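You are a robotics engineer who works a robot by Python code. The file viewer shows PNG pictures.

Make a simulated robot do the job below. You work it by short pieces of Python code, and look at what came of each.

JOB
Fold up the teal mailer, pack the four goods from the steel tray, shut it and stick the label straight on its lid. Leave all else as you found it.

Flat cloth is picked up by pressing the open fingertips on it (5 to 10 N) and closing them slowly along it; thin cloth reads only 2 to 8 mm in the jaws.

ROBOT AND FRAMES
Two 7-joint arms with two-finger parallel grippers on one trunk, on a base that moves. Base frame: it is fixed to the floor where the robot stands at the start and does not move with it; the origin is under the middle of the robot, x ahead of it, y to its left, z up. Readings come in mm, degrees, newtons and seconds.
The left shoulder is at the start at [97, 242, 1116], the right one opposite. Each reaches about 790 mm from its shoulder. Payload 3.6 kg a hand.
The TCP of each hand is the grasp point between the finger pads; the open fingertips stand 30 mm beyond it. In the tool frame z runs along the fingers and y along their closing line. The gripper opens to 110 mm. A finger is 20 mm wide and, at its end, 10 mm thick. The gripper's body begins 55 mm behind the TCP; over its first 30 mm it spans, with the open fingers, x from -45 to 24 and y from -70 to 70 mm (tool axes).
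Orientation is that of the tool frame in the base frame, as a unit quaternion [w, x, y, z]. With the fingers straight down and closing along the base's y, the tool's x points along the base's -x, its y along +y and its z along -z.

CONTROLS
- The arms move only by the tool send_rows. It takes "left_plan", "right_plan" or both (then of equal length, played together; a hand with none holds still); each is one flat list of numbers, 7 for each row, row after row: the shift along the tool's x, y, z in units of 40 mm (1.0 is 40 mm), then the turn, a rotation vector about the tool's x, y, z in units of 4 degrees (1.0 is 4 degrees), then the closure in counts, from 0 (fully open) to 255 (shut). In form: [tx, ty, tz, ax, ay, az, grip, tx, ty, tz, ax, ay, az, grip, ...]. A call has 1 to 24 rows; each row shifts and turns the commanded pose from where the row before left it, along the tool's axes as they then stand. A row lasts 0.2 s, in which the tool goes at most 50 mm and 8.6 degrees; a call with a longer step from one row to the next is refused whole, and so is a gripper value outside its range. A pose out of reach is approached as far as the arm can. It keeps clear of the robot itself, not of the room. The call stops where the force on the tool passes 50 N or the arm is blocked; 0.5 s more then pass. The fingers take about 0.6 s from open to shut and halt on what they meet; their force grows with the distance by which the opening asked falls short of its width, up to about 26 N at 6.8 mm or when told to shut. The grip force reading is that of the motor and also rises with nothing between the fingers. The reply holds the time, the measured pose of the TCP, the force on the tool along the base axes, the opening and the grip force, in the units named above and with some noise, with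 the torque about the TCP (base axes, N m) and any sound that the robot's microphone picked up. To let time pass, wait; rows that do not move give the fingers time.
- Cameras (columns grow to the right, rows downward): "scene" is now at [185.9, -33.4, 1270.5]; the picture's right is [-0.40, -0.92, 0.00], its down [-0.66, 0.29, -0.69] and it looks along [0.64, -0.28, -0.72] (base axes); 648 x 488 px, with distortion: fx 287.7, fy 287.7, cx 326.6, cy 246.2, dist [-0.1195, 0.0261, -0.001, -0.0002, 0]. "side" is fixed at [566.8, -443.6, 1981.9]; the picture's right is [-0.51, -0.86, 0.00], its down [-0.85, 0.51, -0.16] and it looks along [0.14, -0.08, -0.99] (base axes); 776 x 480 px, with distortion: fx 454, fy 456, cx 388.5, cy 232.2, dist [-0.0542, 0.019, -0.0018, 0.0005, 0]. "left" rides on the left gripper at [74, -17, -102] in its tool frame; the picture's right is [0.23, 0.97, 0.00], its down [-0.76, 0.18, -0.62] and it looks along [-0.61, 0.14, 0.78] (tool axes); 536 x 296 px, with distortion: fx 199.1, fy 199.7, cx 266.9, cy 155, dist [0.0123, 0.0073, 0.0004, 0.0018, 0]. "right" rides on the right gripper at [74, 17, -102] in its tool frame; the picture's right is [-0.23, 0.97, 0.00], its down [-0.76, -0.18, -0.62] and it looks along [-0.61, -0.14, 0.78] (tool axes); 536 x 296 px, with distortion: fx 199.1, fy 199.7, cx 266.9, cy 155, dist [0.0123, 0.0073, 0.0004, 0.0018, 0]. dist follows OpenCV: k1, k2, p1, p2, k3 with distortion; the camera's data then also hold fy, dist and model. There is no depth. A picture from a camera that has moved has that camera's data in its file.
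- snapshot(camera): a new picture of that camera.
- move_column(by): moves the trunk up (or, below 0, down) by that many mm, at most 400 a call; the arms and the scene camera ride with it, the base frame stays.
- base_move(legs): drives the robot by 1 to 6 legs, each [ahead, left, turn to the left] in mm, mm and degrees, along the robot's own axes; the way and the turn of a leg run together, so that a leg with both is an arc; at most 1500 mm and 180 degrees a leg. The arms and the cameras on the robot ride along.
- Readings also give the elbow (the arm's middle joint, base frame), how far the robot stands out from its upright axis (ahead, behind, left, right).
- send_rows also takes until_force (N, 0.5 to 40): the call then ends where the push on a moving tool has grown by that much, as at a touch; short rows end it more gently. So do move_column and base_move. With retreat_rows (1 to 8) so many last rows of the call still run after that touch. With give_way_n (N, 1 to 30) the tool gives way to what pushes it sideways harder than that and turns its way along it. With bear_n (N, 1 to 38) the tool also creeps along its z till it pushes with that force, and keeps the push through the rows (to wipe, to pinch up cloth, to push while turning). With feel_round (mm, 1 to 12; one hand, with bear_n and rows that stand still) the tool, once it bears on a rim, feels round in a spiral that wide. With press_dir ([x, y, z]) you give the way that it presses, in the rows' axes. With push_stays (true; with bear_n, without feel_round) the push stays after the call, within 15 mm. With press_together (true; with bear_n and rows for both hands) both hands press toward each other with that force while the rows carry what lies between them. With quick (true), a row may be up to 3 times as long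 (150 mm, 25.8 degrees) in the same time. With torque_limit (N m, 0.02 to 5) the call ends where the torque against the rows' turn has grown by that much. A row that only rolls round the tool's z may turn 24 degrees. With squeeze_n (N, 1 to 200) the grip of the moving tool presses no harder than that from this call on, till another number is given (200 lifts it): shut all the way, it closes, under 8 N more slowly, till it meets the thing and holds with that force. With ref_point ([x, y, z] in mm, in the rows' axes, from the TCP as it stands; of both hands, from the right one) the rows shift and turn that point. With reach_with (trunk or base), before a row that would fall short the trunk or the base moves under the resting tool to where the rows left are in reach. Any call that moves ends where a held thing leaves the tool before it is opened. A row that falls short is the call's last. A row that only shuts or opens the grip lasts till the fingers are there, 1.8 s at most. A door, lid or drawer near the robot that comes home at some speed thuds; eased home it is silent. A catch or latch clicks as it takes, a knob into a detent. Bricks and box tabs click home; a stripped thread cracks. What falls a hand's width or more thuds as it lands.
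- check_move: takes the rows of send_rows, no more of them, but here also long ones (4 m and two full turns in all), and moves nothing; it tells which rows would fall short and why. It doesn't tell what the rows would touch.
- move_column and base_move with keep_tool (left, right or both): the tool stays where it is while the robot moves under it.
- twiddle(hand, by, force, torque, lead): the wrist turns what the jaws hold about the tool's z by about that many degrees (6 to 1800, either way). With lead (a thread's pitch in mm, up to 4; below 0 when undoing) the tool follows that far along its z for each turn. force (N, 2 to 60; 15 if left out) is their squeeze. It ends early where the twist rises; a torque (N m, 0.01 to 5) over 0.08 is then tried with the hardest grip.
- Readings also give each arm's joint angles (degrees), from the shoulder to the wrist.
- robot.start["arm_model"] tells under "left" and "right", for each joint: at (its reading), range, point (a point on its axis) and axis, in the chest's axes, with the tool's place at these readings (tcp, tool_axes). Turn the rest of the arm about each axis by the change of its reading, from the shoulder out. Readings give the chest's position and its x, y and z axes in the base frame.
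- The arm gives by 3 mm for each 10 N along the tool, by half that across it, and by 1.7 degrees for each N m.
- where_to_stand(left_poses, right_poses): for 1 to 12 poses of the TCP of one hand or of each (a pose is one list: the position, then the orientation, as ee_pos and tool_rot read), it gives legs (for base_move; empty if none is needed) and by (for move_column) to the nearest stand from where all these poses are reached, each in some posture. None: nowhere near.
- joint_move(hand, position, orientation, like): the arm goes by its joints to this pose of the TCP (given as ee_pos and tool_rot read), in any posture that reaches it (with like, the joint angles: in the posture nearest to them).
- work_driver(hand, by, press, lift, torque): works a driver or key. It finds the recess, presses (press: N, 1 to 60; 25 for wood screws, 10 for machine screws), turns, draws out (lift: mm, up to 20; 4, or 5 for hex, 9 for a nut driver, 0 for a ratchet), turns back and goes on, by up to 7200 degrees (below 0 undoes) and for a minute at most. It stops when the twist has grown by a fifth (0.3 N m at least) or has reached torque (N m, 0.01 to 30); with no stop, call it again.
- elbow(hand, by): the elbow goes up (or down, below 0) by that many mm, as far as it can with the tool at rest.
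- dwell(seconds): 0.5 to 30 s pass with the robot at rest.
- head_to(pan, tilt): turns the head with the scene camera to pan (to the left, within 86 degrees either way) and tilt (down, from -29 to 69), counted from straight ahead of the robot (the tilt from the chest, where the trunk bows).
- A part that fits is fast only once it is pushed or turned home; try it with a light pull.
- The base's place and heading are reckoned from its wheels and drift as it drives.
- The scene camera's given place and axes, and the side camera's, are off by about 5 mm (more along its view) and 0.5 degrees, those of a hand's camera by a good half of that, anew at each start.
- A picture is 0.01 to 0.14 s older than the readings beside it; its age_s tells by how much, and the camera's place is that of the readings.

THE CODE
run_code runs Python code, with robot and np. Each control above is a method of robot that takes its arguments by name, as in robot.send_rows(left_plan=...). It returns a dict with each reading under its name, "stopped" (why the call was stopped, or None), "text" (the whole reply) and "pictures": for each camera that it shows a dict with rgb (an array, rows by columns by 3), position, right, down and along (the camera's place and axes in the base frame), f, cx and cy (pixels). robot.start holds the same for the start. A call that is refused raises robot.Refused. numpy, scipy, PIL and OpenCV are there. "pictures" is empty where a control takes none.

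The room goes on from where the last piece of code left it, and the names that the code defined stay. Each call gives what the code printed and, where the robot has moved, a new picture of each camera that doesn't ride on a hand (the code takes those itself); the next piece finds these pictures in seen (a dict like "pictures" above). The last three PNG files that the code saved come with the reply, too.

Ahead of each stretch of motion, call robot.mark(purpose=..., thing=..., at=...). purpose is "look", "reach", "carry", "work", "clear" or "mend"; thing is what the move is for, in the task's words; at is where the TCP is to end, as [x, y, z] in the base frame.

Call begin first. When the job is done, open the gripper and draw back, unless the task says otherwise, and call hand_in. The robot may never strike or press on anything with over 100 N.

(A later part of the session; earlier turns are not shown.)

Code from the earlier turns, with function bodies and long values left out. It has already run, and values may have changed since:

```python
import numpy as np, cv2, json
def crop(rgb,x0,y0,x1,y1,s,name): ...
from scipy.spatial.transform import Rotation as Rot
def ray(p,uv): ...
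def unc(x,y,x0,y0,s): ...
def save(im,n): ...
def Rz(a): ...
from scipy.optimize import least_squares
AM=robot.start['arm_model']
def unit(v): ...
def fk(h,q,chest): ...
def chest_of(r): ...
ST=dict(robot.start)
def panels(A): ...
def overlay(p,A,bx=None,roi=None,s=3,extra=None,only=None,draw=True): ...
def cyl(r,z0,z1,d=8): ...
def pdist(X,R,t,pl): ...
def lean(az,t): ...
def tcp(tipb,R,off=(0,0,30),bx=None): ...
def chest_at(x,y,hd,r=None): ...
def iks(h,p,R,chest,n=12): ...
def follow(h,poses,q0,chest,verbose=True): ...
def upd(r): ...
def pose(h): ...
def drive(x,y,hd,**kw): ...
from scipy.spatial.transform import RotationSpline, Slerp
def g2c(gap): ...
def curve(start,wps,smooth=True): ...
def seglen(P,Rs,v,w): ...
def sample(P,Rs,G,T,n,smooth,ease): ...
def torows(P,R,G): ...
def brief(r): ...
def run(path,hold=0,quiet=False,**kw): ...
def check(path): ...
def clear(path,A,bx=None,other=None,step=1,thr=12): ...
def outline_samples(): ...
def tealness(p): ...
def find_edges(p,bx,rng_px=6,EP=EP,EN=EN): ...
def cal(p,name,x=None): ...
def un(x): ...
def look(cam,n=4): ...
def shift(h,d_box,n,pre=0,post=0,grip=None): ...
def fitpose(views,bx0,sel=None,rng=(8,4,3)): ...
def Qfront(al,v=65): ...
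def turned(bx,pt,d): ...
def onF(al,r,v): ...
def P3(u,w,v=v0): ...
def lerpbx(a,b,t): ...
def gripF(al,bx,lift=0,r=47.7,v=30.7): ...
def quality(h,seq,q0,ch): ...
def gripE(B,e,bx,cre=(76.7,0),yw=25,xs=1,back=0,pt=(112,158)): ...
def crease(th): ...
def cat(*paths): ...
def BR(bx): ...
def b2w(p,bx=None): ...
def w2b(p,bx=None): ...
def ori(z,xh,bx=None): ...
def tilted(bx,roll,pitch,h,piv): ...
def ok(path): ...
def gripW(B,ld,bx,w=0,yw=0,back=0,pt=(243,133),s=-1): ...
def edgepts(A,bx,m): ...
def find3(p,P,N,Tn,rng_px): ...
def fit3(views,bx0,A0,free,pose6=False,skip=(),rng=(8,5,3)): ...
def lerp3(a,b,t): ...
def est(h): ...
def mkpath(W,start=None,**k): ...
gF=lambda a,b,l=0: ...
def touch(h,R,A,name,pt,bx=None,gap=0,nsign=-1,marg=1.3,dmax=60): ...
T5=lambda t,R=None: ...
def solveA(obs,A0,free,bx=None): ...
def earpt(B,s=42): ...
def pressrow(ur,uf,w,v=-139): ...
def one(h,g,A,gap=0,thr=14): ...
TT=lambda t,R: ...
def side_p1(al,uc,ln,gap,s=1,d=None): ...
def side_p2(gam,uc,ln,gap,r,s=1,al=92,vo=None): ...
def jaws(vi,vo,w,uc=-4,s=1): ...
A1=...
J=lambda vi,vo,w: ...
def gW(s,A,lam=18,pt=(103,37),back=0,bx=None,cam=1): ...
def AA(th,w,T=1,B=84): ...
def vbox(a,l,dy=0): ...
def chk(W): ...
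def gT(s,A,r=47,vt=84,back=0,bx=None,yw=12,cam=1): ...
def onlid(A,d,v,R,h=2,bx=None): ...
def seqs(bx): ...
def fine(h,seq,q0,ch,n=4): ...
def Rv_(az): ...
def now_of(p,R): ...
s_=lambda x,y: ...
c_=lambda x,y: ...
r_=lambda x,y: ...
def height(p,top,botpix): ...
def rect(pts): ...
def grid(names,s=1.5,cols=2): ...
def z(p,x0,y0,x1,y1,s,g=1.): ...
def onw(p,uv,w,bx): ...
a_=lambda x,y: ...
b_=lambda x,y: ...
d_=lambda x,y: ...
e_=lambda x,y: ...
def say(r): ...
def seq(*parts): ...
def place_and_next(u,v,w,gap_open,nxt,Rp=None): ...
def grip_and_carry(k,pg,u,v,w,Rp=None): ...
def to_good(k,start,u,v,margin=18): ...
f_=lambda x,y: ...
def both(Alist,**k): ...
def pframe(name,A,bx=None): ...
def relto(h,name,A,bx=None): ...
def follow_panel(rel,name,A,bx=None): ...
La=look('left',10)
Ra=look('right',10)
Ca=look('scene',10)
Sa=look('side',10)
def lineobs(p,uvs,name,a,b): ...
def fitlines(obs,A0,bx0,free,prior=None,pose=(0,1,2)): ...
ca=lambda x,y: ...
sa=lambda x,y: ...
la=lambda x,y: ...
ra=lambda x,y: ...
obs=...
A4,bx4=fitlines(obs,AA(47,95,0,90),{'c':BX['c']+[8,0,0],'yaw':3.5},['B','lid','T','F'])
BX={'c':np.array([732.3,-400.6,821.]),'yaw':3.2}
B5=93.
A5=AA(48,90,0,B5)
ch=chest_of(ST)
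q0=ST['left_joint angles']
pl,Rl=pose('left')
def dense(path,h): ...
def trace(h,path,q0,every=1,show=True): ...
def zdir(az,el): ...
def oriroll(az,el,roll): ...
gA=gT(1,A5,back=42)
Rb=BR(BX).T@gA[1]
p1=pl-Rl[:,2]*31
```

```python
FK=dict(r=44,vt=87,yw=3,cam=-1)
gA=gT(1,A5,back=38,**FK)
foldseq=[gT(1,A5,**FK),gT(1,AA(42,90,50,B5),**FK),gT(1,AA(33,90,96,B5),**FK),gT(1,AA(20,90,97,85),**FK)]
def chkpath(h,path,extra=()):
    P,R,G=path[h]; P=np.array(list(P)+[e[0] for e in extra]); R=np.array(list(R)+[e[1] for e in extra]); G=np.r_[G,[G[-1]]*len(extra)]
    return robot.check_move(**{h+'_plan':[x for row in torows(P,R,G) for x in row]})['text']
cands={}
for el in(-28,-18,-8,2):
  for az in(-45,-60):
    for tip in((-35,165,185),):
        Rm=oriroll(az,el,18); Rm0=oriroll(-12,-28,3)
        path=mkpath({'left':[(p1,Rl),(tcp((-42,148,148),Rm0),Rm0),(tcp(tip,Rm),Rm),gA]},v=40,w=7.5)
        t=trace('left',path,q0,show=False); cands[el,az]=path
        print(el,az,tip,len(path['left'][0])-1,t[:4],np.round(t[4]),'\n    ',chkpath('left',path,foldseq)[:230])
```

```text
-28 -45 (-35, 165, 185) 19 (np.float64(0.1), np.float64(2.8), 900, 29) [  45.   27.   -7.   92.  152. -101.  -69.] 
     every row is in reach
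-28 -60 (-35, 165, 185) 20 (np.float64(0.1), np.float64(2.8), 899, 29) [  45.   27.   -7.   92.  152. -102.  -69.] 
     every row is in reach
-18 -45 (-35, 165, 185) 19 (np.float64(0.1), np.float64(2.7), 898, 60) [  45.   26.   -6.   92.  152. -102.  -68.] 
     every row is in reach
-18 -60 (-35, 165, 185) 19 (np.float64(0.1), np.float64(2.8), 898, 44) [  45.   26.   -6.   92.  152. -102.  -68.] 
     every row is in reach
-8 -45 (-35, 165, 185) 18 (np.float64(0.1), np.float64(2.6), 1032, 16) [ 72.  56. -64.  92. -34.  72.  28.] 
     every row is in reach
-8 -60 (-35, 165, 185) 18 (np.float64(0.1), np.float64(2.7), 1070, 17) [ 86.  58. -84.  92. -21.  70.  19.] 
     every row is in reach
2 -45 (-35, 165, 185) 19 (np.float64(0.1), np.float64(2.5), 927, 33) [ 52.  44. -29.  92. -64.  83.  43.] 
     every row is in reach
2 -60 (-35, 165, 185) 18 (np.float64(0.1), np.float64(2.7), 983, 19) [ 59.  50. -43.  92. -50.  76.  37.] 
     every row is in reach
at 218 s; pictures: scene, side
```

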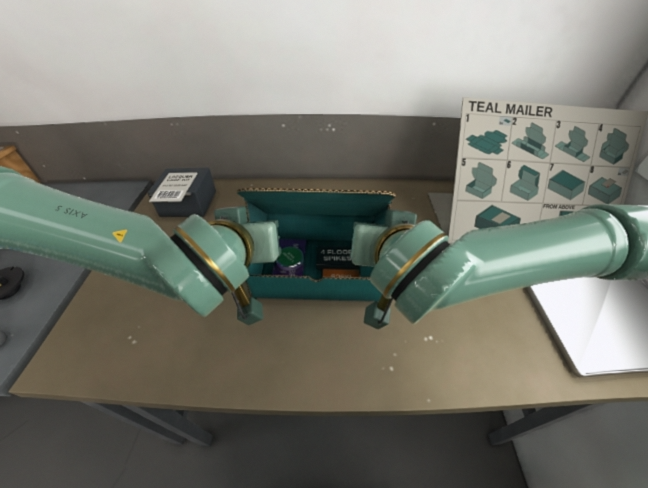

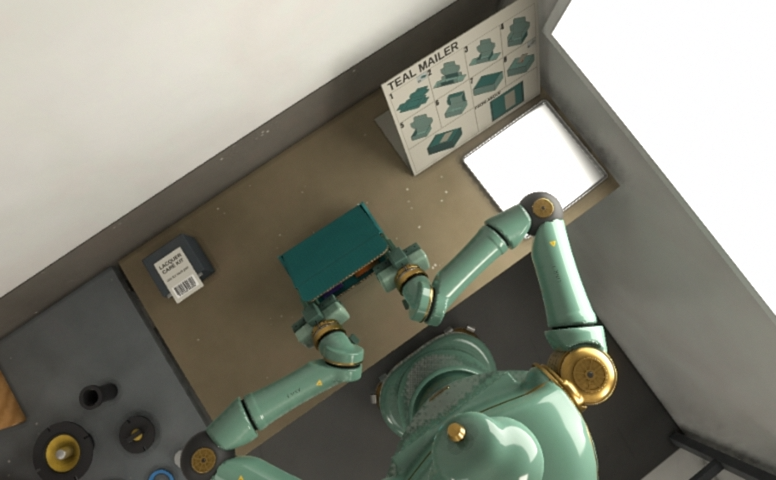

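```python
pl,Rl=pose('left'); out=BR(BX)@np.array([0,3.5,0]); go=g2c(15)
Rm=oriroll(-60,-10,18); Rm0=oriroll(-12,-28,3)
gA=gT(1,A5,back=36,**FK)
path=seq(({'left':[(pl+out,Rl,go)]},dict(n=1)),({'left':[(pl+out,Rl)]},dict(n=1)),
 ({'left':[(pl+out-Rl[:,2]*31,Rl),(tcp((-42,148,148),Rm0),Rm0),(tcp((-35,165,185),Rm),Rm,g2c(24)),gA]},dict(v=40,w=7.5)))
n=len(path['left'][0])-1; print(n,trace('left',path,q0,every=3)[:4]); clear(path,A5,thr=14)
e=foldseq[-1]
t1=chkpath('left',path,[foldseq[1],e,(e[0],e[1]@Rz(-45))]); t2=chkpath('left',path,[(gA[0],gA[1]@Rz(110))]); print(t1,'|',t2)
if 'every row' in t1 and 'every row' in t2:
    robot.mark(purpose='reach',thing="mailer's tuck flap",at=[float(x) for x in gT(1,A5,**FK)[0]])
    r=run(path); say(r); print(ST['left_elbow'],'err',(pose('left')[0]-gA[0])@BR(BX))
    La=look('left',6); Ra=look('right',6); Ca=look('scene',6); Sa=look('side',6)
    save(np.vstack([overlay(La,A5,BX,roi=(0,0,536,200),s=3),overlay(Ra,A5,BX,roi=(0,0,536,200),s=3)]),'a.png')
    save(overlay(Ca,A5,BX,s=6),'b.png'); save(overlay(Sa,A5,BX,s=6),'c.png')
```

```text
0 [-26. 110. 123.] [ 102.   37. -100.  131.   63. -110.  139.] err 0.2 [ 494.  -23. 1111.]
3 [-51. 111. 142.] [  92.   39.  -88.  138.   66. -120.  135.] err 0.1 [ 482.  -13. 1075.]
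6 [-41. 150. 149.] [ 84.  59. -82. 141.  42. -83.  97.] err 0.0 [ 398.   58. 1064.]
9 [-34. 162. 163.] [ 80.  73. -80. 135.  28. -36.  65.] err 0.0 [ 330.   90. 1077.]
12 [-33. 166. 180.] [ 121.   73. -126.  121.   35.   12.   27.] err 0.0 [ 332.   92. 1139.]
15 [-40. 157. 197.] [ 102.   70. -106.  107.   -1.   41.   34.] err 0.0 [ 352.   86. 1111.]
18 [-50. 136. 211.] [ 91.  63. -91.  97. -13.  61.  23.] err 0.0 [ 385.   69. 1085.]
20 [-56. 123. 217.] [ 88.  58. -86.  92. -20.  70.  18.] err 0.0 [ 404.   56. 1073.]
21 (np.float64(0.2), np.float64(2.7), 1064, 29)
near: {('l', 'fing', 'wL'): (0.0, 0), ('l', 'body', 'T'): (13.0, 0)}
every row is in reach | every row is in reach
t=222.4 stopped=None
 l tcp [ 667.6 -251.  1035.7] tip(box) [-57.3 123.  215.9] F(box) [-0.6  0.   0.6] gap 24.0 gf 0.0 q [ 79  58 -75  92 -27  70  23]
 r tcp [ 687.6 -509.4  959.7] tip(box) [ -25.8 -106.6  122. ] F(box) [-0.5  0.2  4.4] gap 1.8 gf 26.3 q [  96   30  -95  129   66 -120  144]
 | left joints allow a turn about the tool's z of: [210.0, -190.0]
[398.4, 53.5, 1052.4] err [-1.5  0.1 -1.6]
roi (0, 0, 536, 200) s 3
roi (0, 0, 536, 200) s 3
roi (221, 174, 410, 315) s 6
roi (262, 184, 411, 325) s 6
at 222 s; pictures: scene, side, a.png, b.png, c.png
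```

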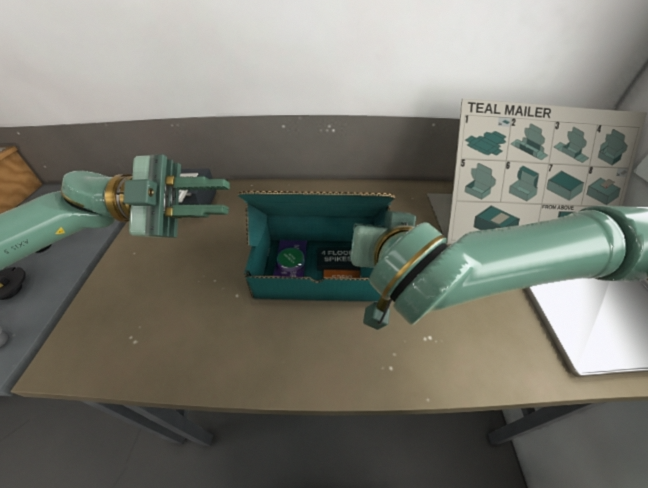

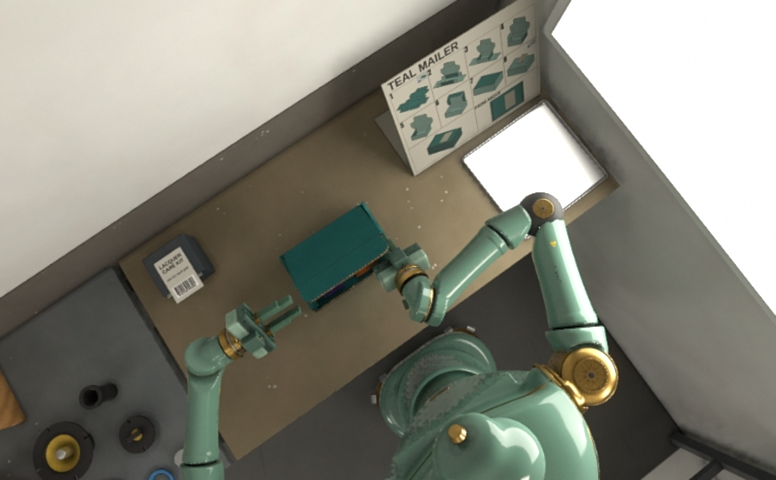

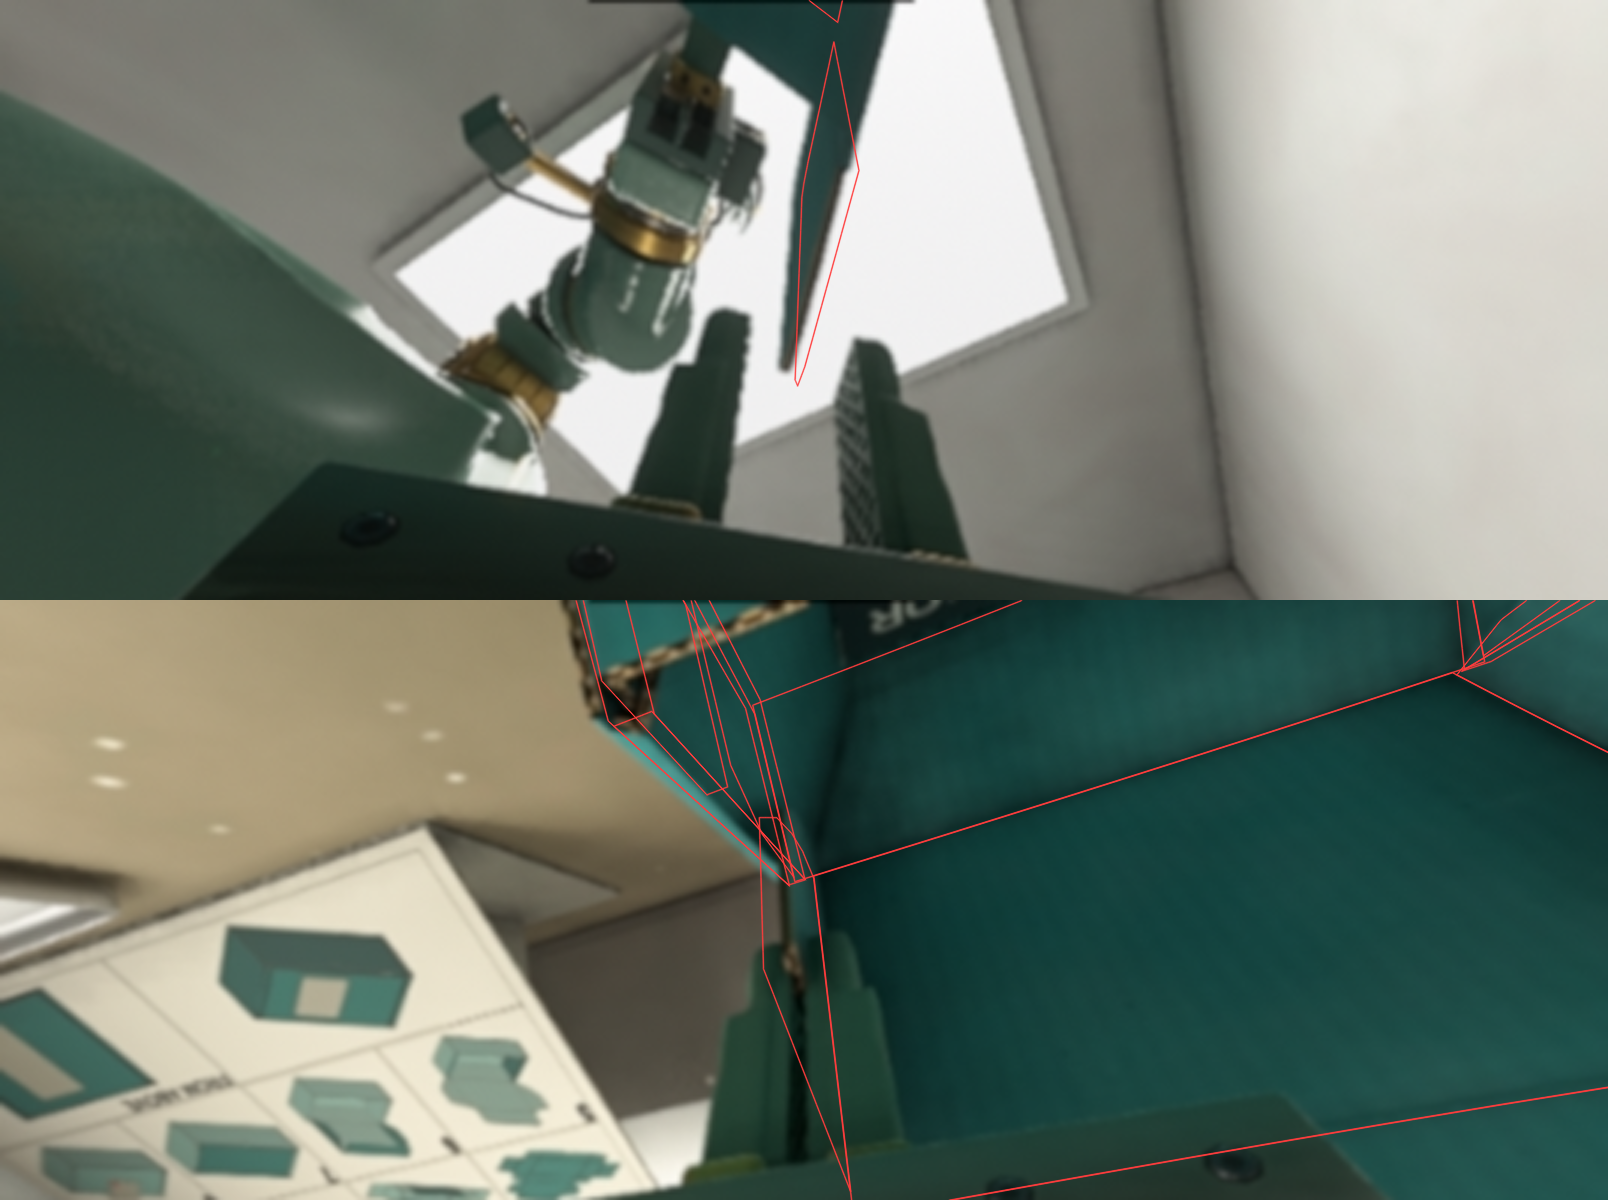

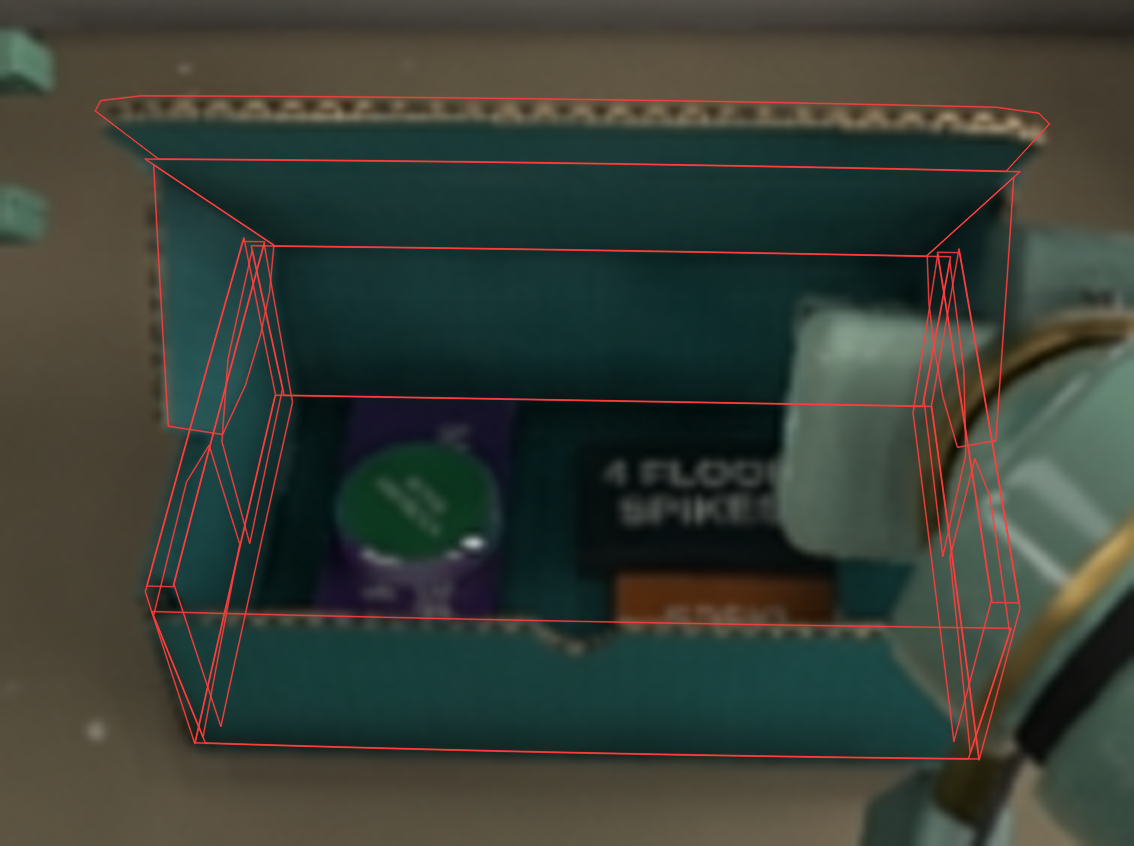

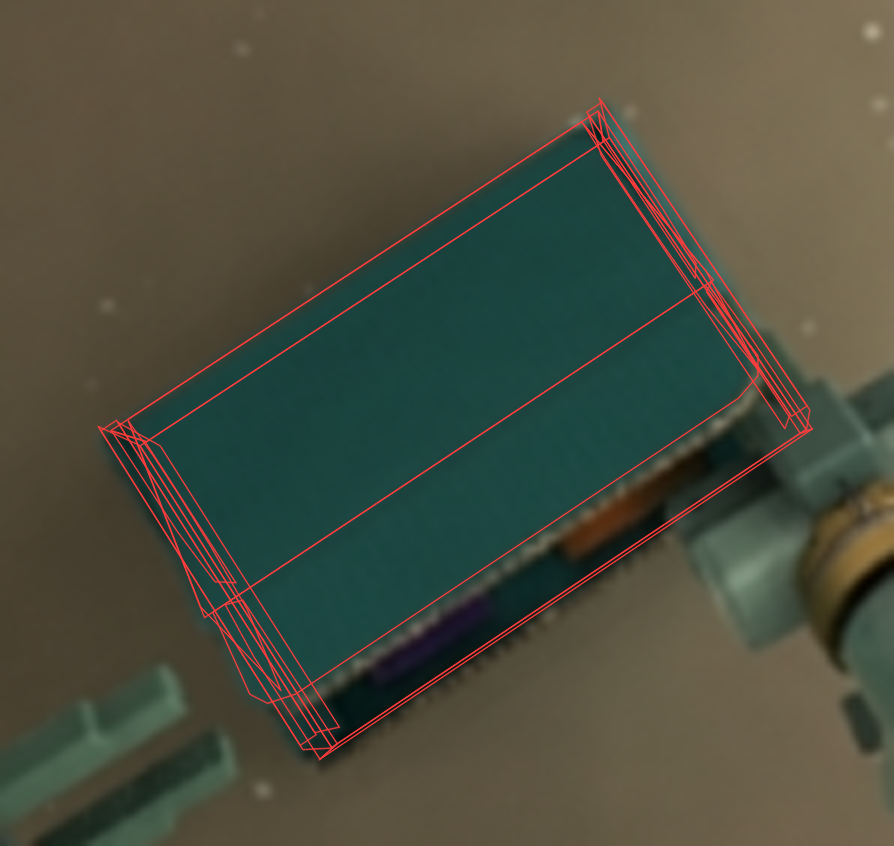

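```python
BX={'c':np.array([731.2,-400.9,821.]),'yaw':3.3}; Rd=ori([0,0,-1],[-1,0,0])
A5=AA(47.5,89,0.5,B5); FK=dict(r=40,vt=88,yw=3,cam=-1)
g0=gT(1,A5,**FK)
path=seq(({'left':[g0+(g2c(12),)]},dict(n=3)),({'left':[g0+(255,)]},dict(n=1)))
robot.mark(purpose='reach',thing="mailer's tuck flap",at=[float(x) for x in g0[0]])
r=run(path,hold=2); say(r); print('err',(pose('left')[0]-g0[0])@BR(BX))
La=look('left',6); Ca=look('scene',6); Sa=look('side',6)
save(overlay(La,A5,BX,roi=(170,0,370,200),s=5),'a.png'); save(overlay(Ca,A5,BX,roi=(200,165,330,290),s=8),'b.png'); save(overlay(Sa,A5,BX,roi=(262,240,362,340),s=10),'c.png')
```

```text
t=224.2 stopped=None
 l tcp [ 669.3 -287.8 1035. ] tip(box) [-56.2  86.5 215.2] F(box) [0.9 0.6 2.9] gap 2.0 gf 26.3 q [ 79  54 -75  95 -26  63  25]
 r tcp [ 687.5 -509.5  958.8] tip(box) [ -24.9 -106.4  121.1] F(box) [-2.1  2.   2. ] gap 1.8 gf 25.7 q [  96   31  -95  129   66 -120  144]
 | left_mean force: [1.51, -0.5, 2.69]
 | right_mean force: [-1.34, 1.45, 2.46]
 | left joints allow a turn about the tool's z of: [220.0, -190.0]
err [-0.5 -1.5  0.6]
roi (170, 0, 370, 200) s 5
roi (200, 165, 330, 290) s 8
roi (262, 240, 362, 340) s 10
at 224 s; pictures: scene, side, a.png, b.png, c.png
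```

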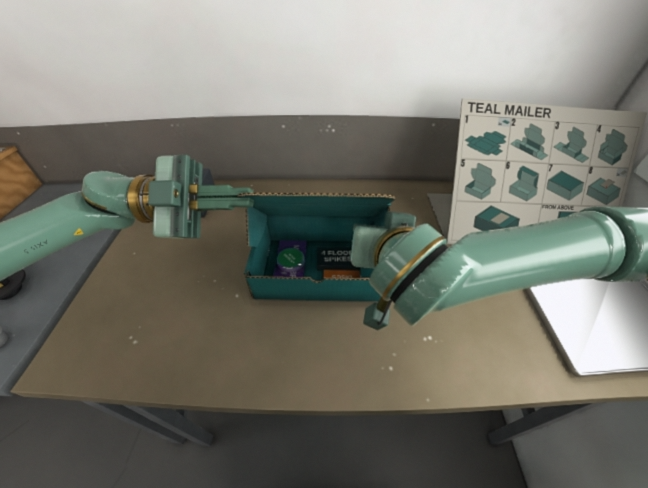

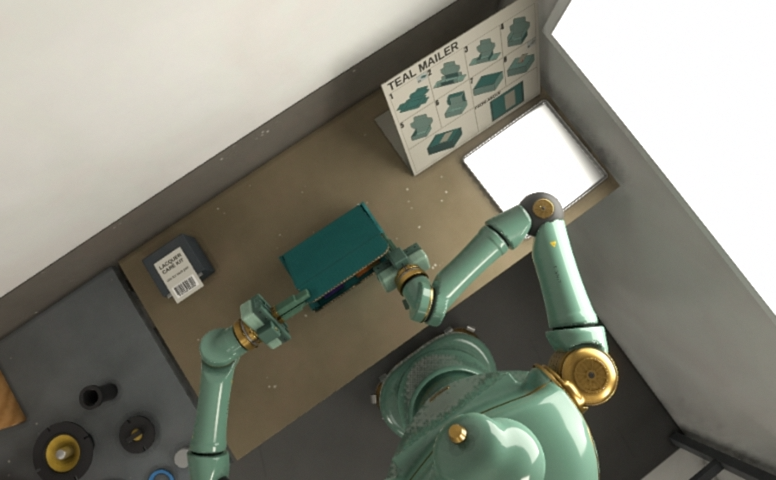

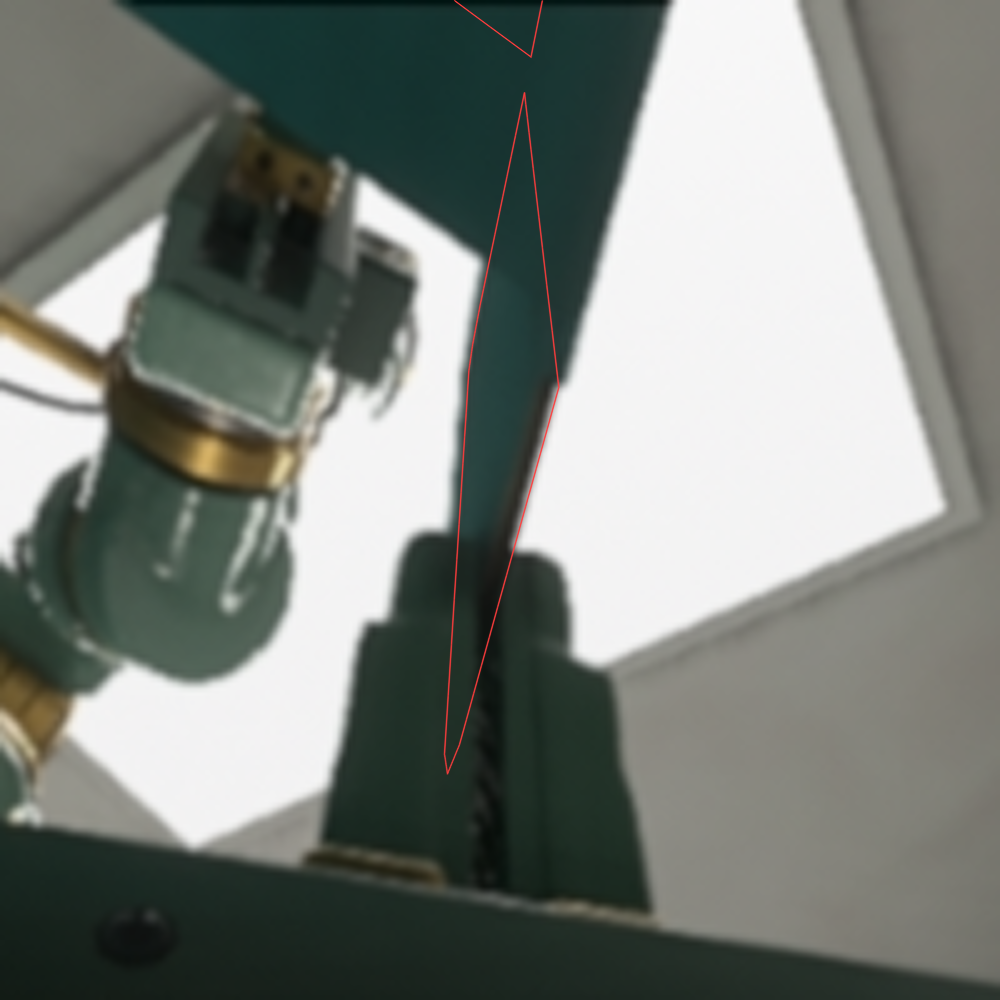

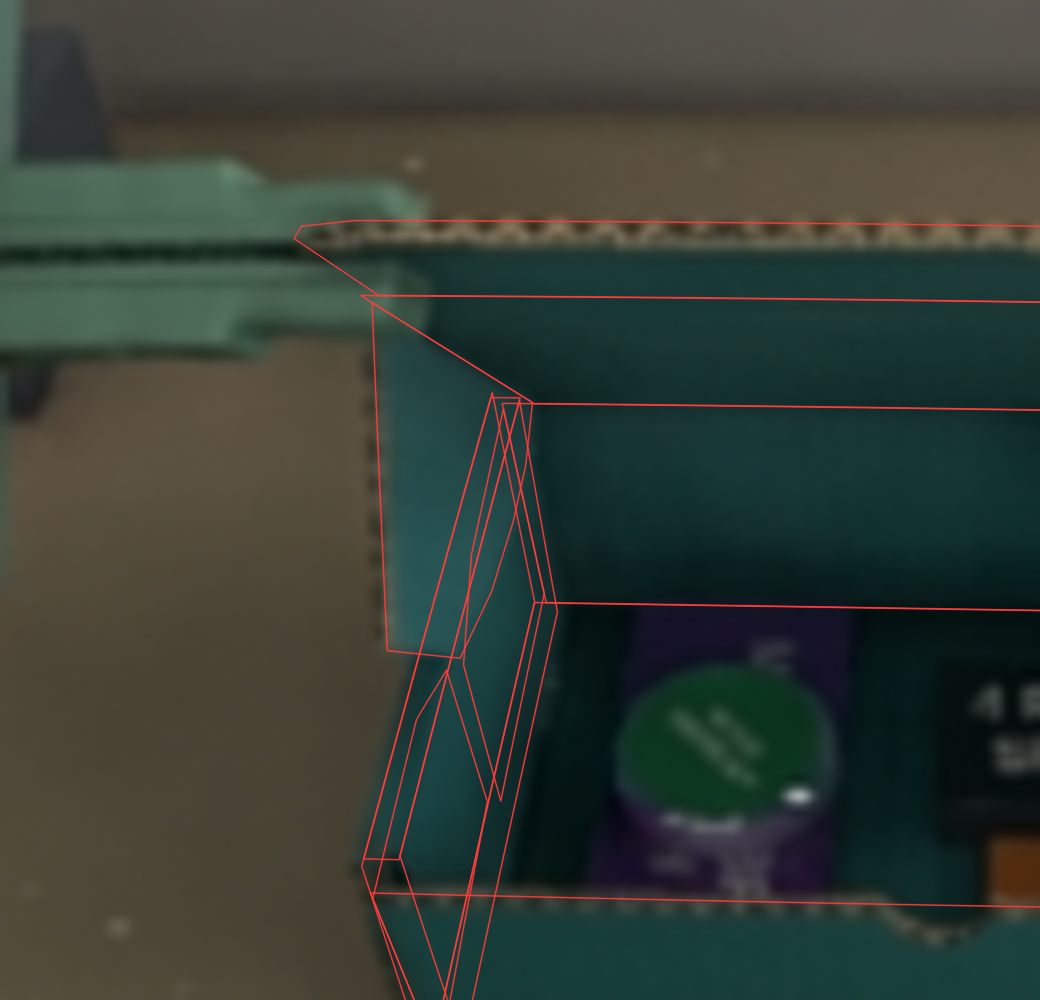

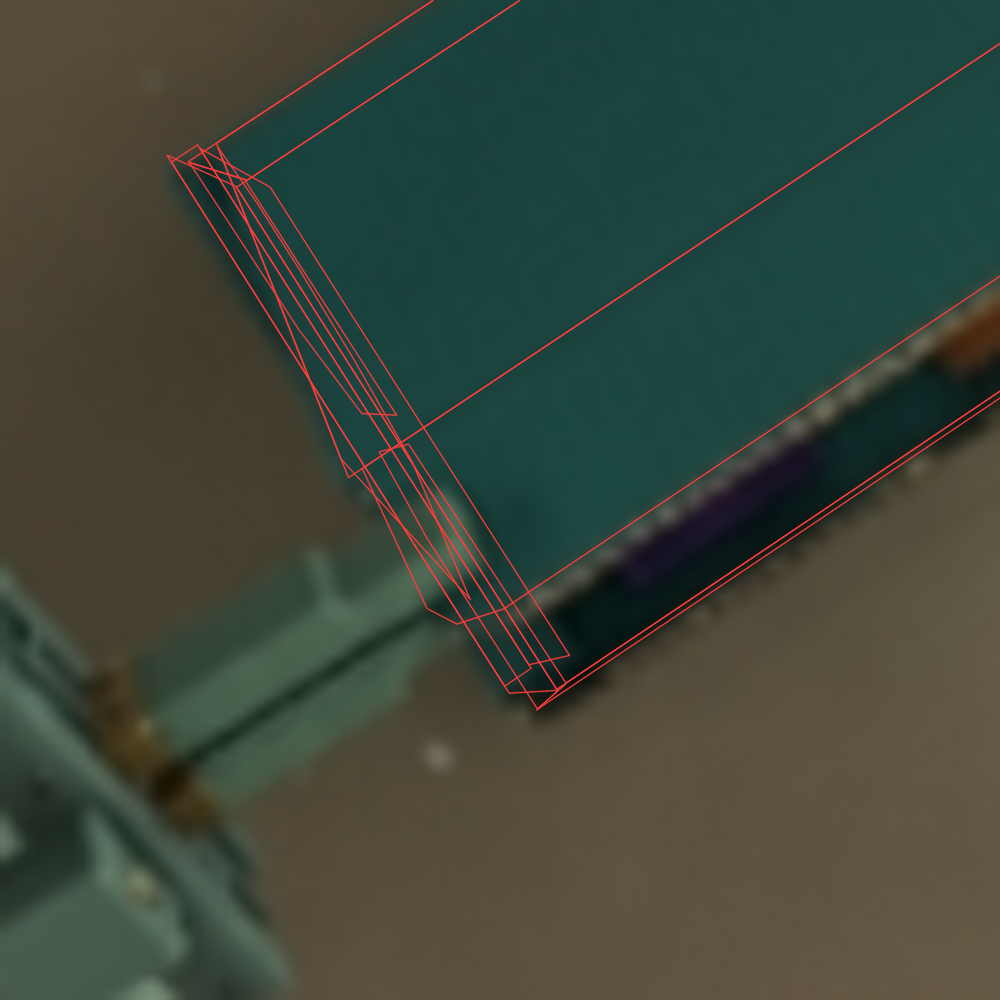

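```python
def hinge_moment(A,hs=('left','right')):
    H=b2w(panels(A)['lid'][0]@np.array([151.5,0,0])+panels(A)['lid'][1]); M=0
    for h in hs:
        F=np.array(ST[h+'_force']); M+=(np.cross((pose(h)[0]-H)/1000,F)+ST[h+'_wrist_torque'])@BR(BX)[:,1]
    return round(float(M),2)
print('moment',hinge_moment(A5))
RELT=relto('left','T',A5)
pr,Rr=pose('right'); out=BR(BX)@np.array([0,-3.5,0]); 
Rm=Slerp([0,1],Rot.from_matrix([Rr,Rd]))([0.12,0.5]).as_matrix()
path=seq(({'right':[(pr+out,Rr,g2c(15))]},dict(n=1)),({'right':[(pr+out,Rr)]},dict(n=1)),
 ({'right':[(pr+out-Rr[:,2]*31,Rr),(tcp((-44,-152,150),Rm[0]),Rm[0]),(tcp((-22,-178,172),Rm[1]),Rm[1],g2c(6))]},dict(v=40,w=7.5)))
clear(path,A5,thr=14)
if ok(path):
    robot.mark(purpose='clear',thing="mailer's right wing",at=[float(x) for x in path['right'][0][-1]])
    r=run(path); say(r); print('moment',hinge_moment(A5,('left',)),np.array(ST['left_wrist_torque'])@BR(BX)*100)
    Ca=look('scene',6); Sa=look('side',6); Ra=look('right',6)
    save(overlay(Ca,A5,BX,s=6),'a.png'); save(overlay(Sa,A5,BX,s=6),'b.png'); save(overlay(Ra,A5,BX,roi=(0,0,536,230),s=3),'c.png')
```

```text
moment 0.1
near: {('r', 'fing', 'wR'): (0.0, 0), ('r', 'body', 'T'): (8.5, 5)}
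rows 8 check: every row is in reach
t=227.2 stopped=None
 l tcp [ 668.2 -287.5 1035. ] tip(box) [-57.5  86.9 215.2] F(box) [-0.4  0.8  3.2] gap 1.7 gf 25.9 q [ 79  54 -75  95 -26  64  24]
 r tcp [ 704.4 -580.8 1018.9] tip(box) [ -23.2 -178.   171.3] F(box) [-0.1  0.  -0.3] gap 6.1 gf 0.1 q [ 106   43  -82  117  107 -111  113]
 | right joints allow a turn about the tool's z of: [60.0, -300.0]
moment 0.28 [-15.5  -8.1 -25. ]
roi (220, 177, 410, 315) s 6
roi (263, 185, 412, 325) s 6
roi (0, 0, 536, 230) s 3
at 227 s; pictures: scene, side, a.png, b.png, c.png
```

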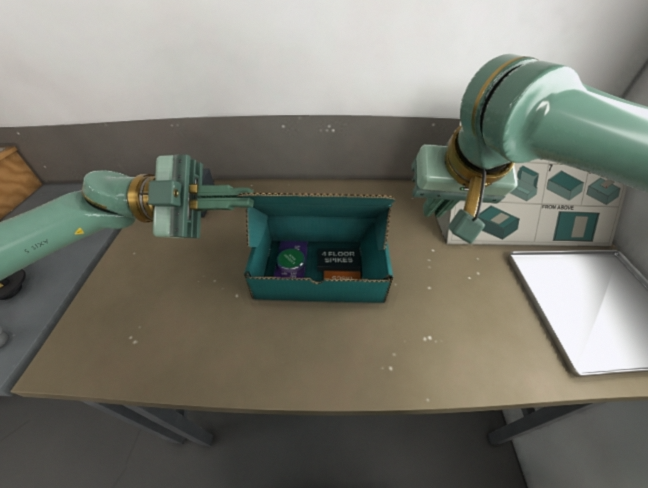

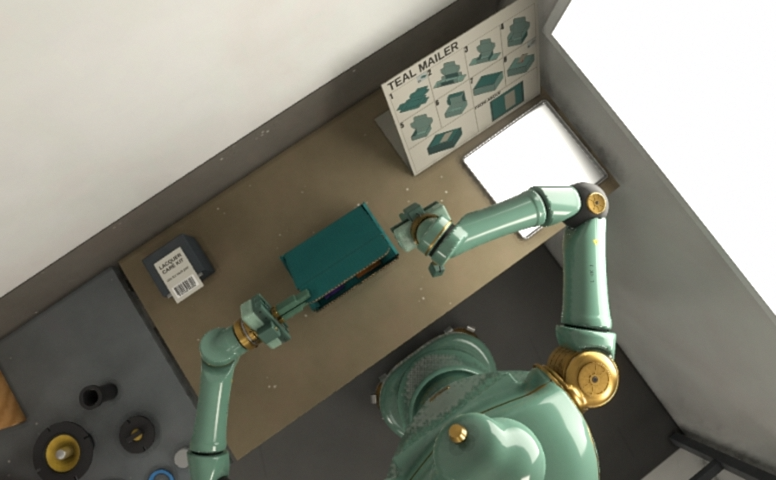

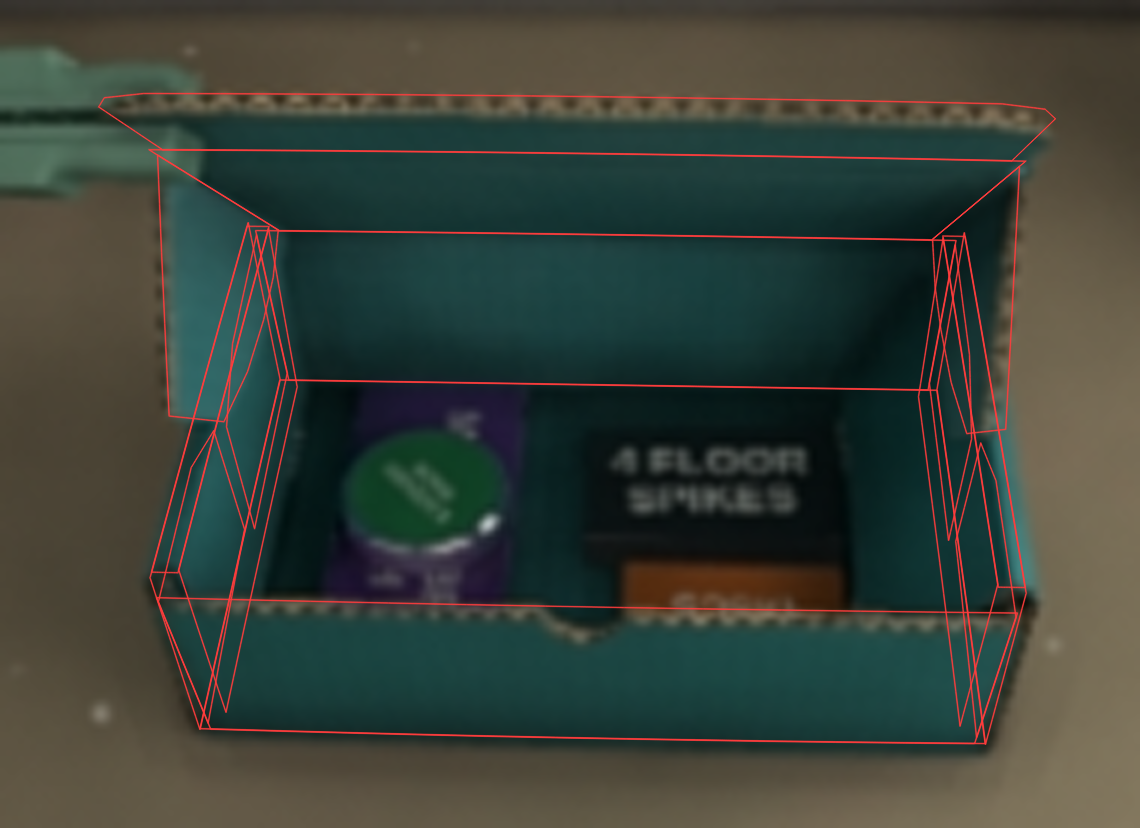

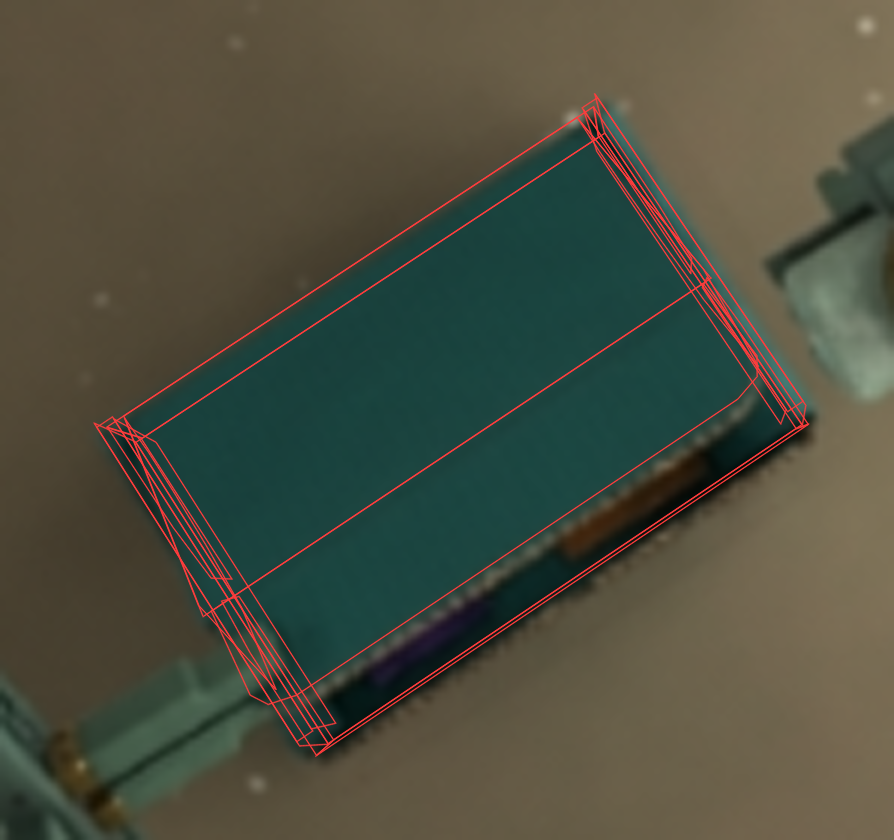

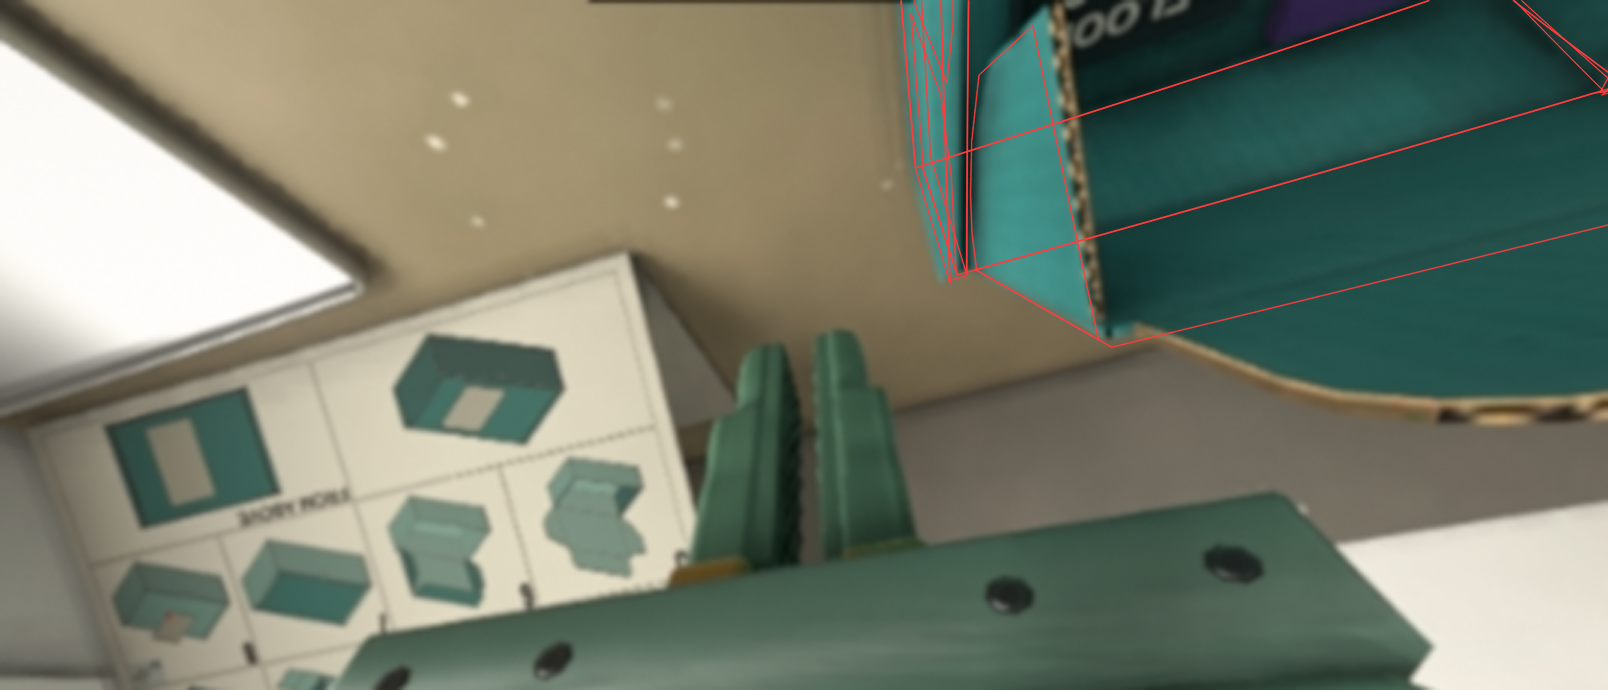

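```python
Ca=look('scene',12); Sa=look('side',12); Ra=look('right',8)
BX={'c':np.array([728.4,-402.2,821.]),'yaw':2.8}; Rd=ori([0,0,-1],[-1,0,0])
A6=dict(AA(47.3,88,0.5,B5),wR=94,sR=78,iR=79)
save(overlay(Ca,A6,BX,roi=(235,185,405,310),s=8,only=('base','F','iR','iL','wR','wL','T','oR','oL')),'a.png')
save(z(Ca,300,215,400,305,12,.6),'b.png')
save(overlay(Sa,A6,BX,s=7),'c.png')
print('tab',onw(Ca,unc(843,440,220,177,6),5,BX),'left tab',onw(Ca,unc(297,450,220,177,6),3,BX))
Rp45=ori([1,0,-1],[-1,0,0])
for tip,gap in(((-24,-107,46),42),((-24,-117.5,46),10),((-24,-117.5,40),10),((-60,-107,84),42)):
    print(tip,end=' '); one('right',TT(tip,Rp45),A6,gap,thr=12)
```

```text
roi (235, 185, 405, 310) s 8
roi (264, 186, 413, 326) s 7
tab [ 49.4 -82.7   5. ] left tab [ 40.5 109.5   3. ]
(-24, -107, 46) near: {('r', 'fing', 'F'): (11.1, 0), ('r', 'fing', 'eFR'): (10.3, 1), ('r', 'fing', 'oR'): (7.0, 1), ('r', 'fing', 'sR'): (7.0, 0), ('r', 'fing', 'iR'): (10.9, 1), ('r', 'body', 'wR'): (4.3, 1)}
(-24, -117.5, 46) near: {('r', 'fing', 'F'): (11.1, 0), ('r', 'fing', 'eFR'): (4.8, 1), ('r', 'fing', 'oR'): (1.5, 1), ('r', 'fing', 'sR'): (1.3, 0), ('r', 'fing', 'iR'): (0.3, 1), ('r', 'body', 'wR'): (4.4, 0)}
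(-24, -117.5, 40) near: {('r', 'fing', 'F'): (6.9, 1), ('r', 'fing', 'eFR'): (4.8, 1), ('r', 'fing', 'oR'): (1.5, 1), ('r', 'fing', 'sR'): (1.2, 1), ('r', 'fing', 'iR'): (0.0, 0), ('r', 'body', 'F'): (8.6, 0), ('r', 'body', 'eFR'): (11.7, 0), ('r', 'body', 'wR'): (2.1, 1)}
(-60, -107, 84) near: {('r', 'fing', 'eFR'): (11.0, 1), ('r', 'fing', 'oR'): (7.3, 0), ('r', 'fing', 'sR'): (7.3, 0)}
at 227 s; pictures: a.png, b.png, c.png
```

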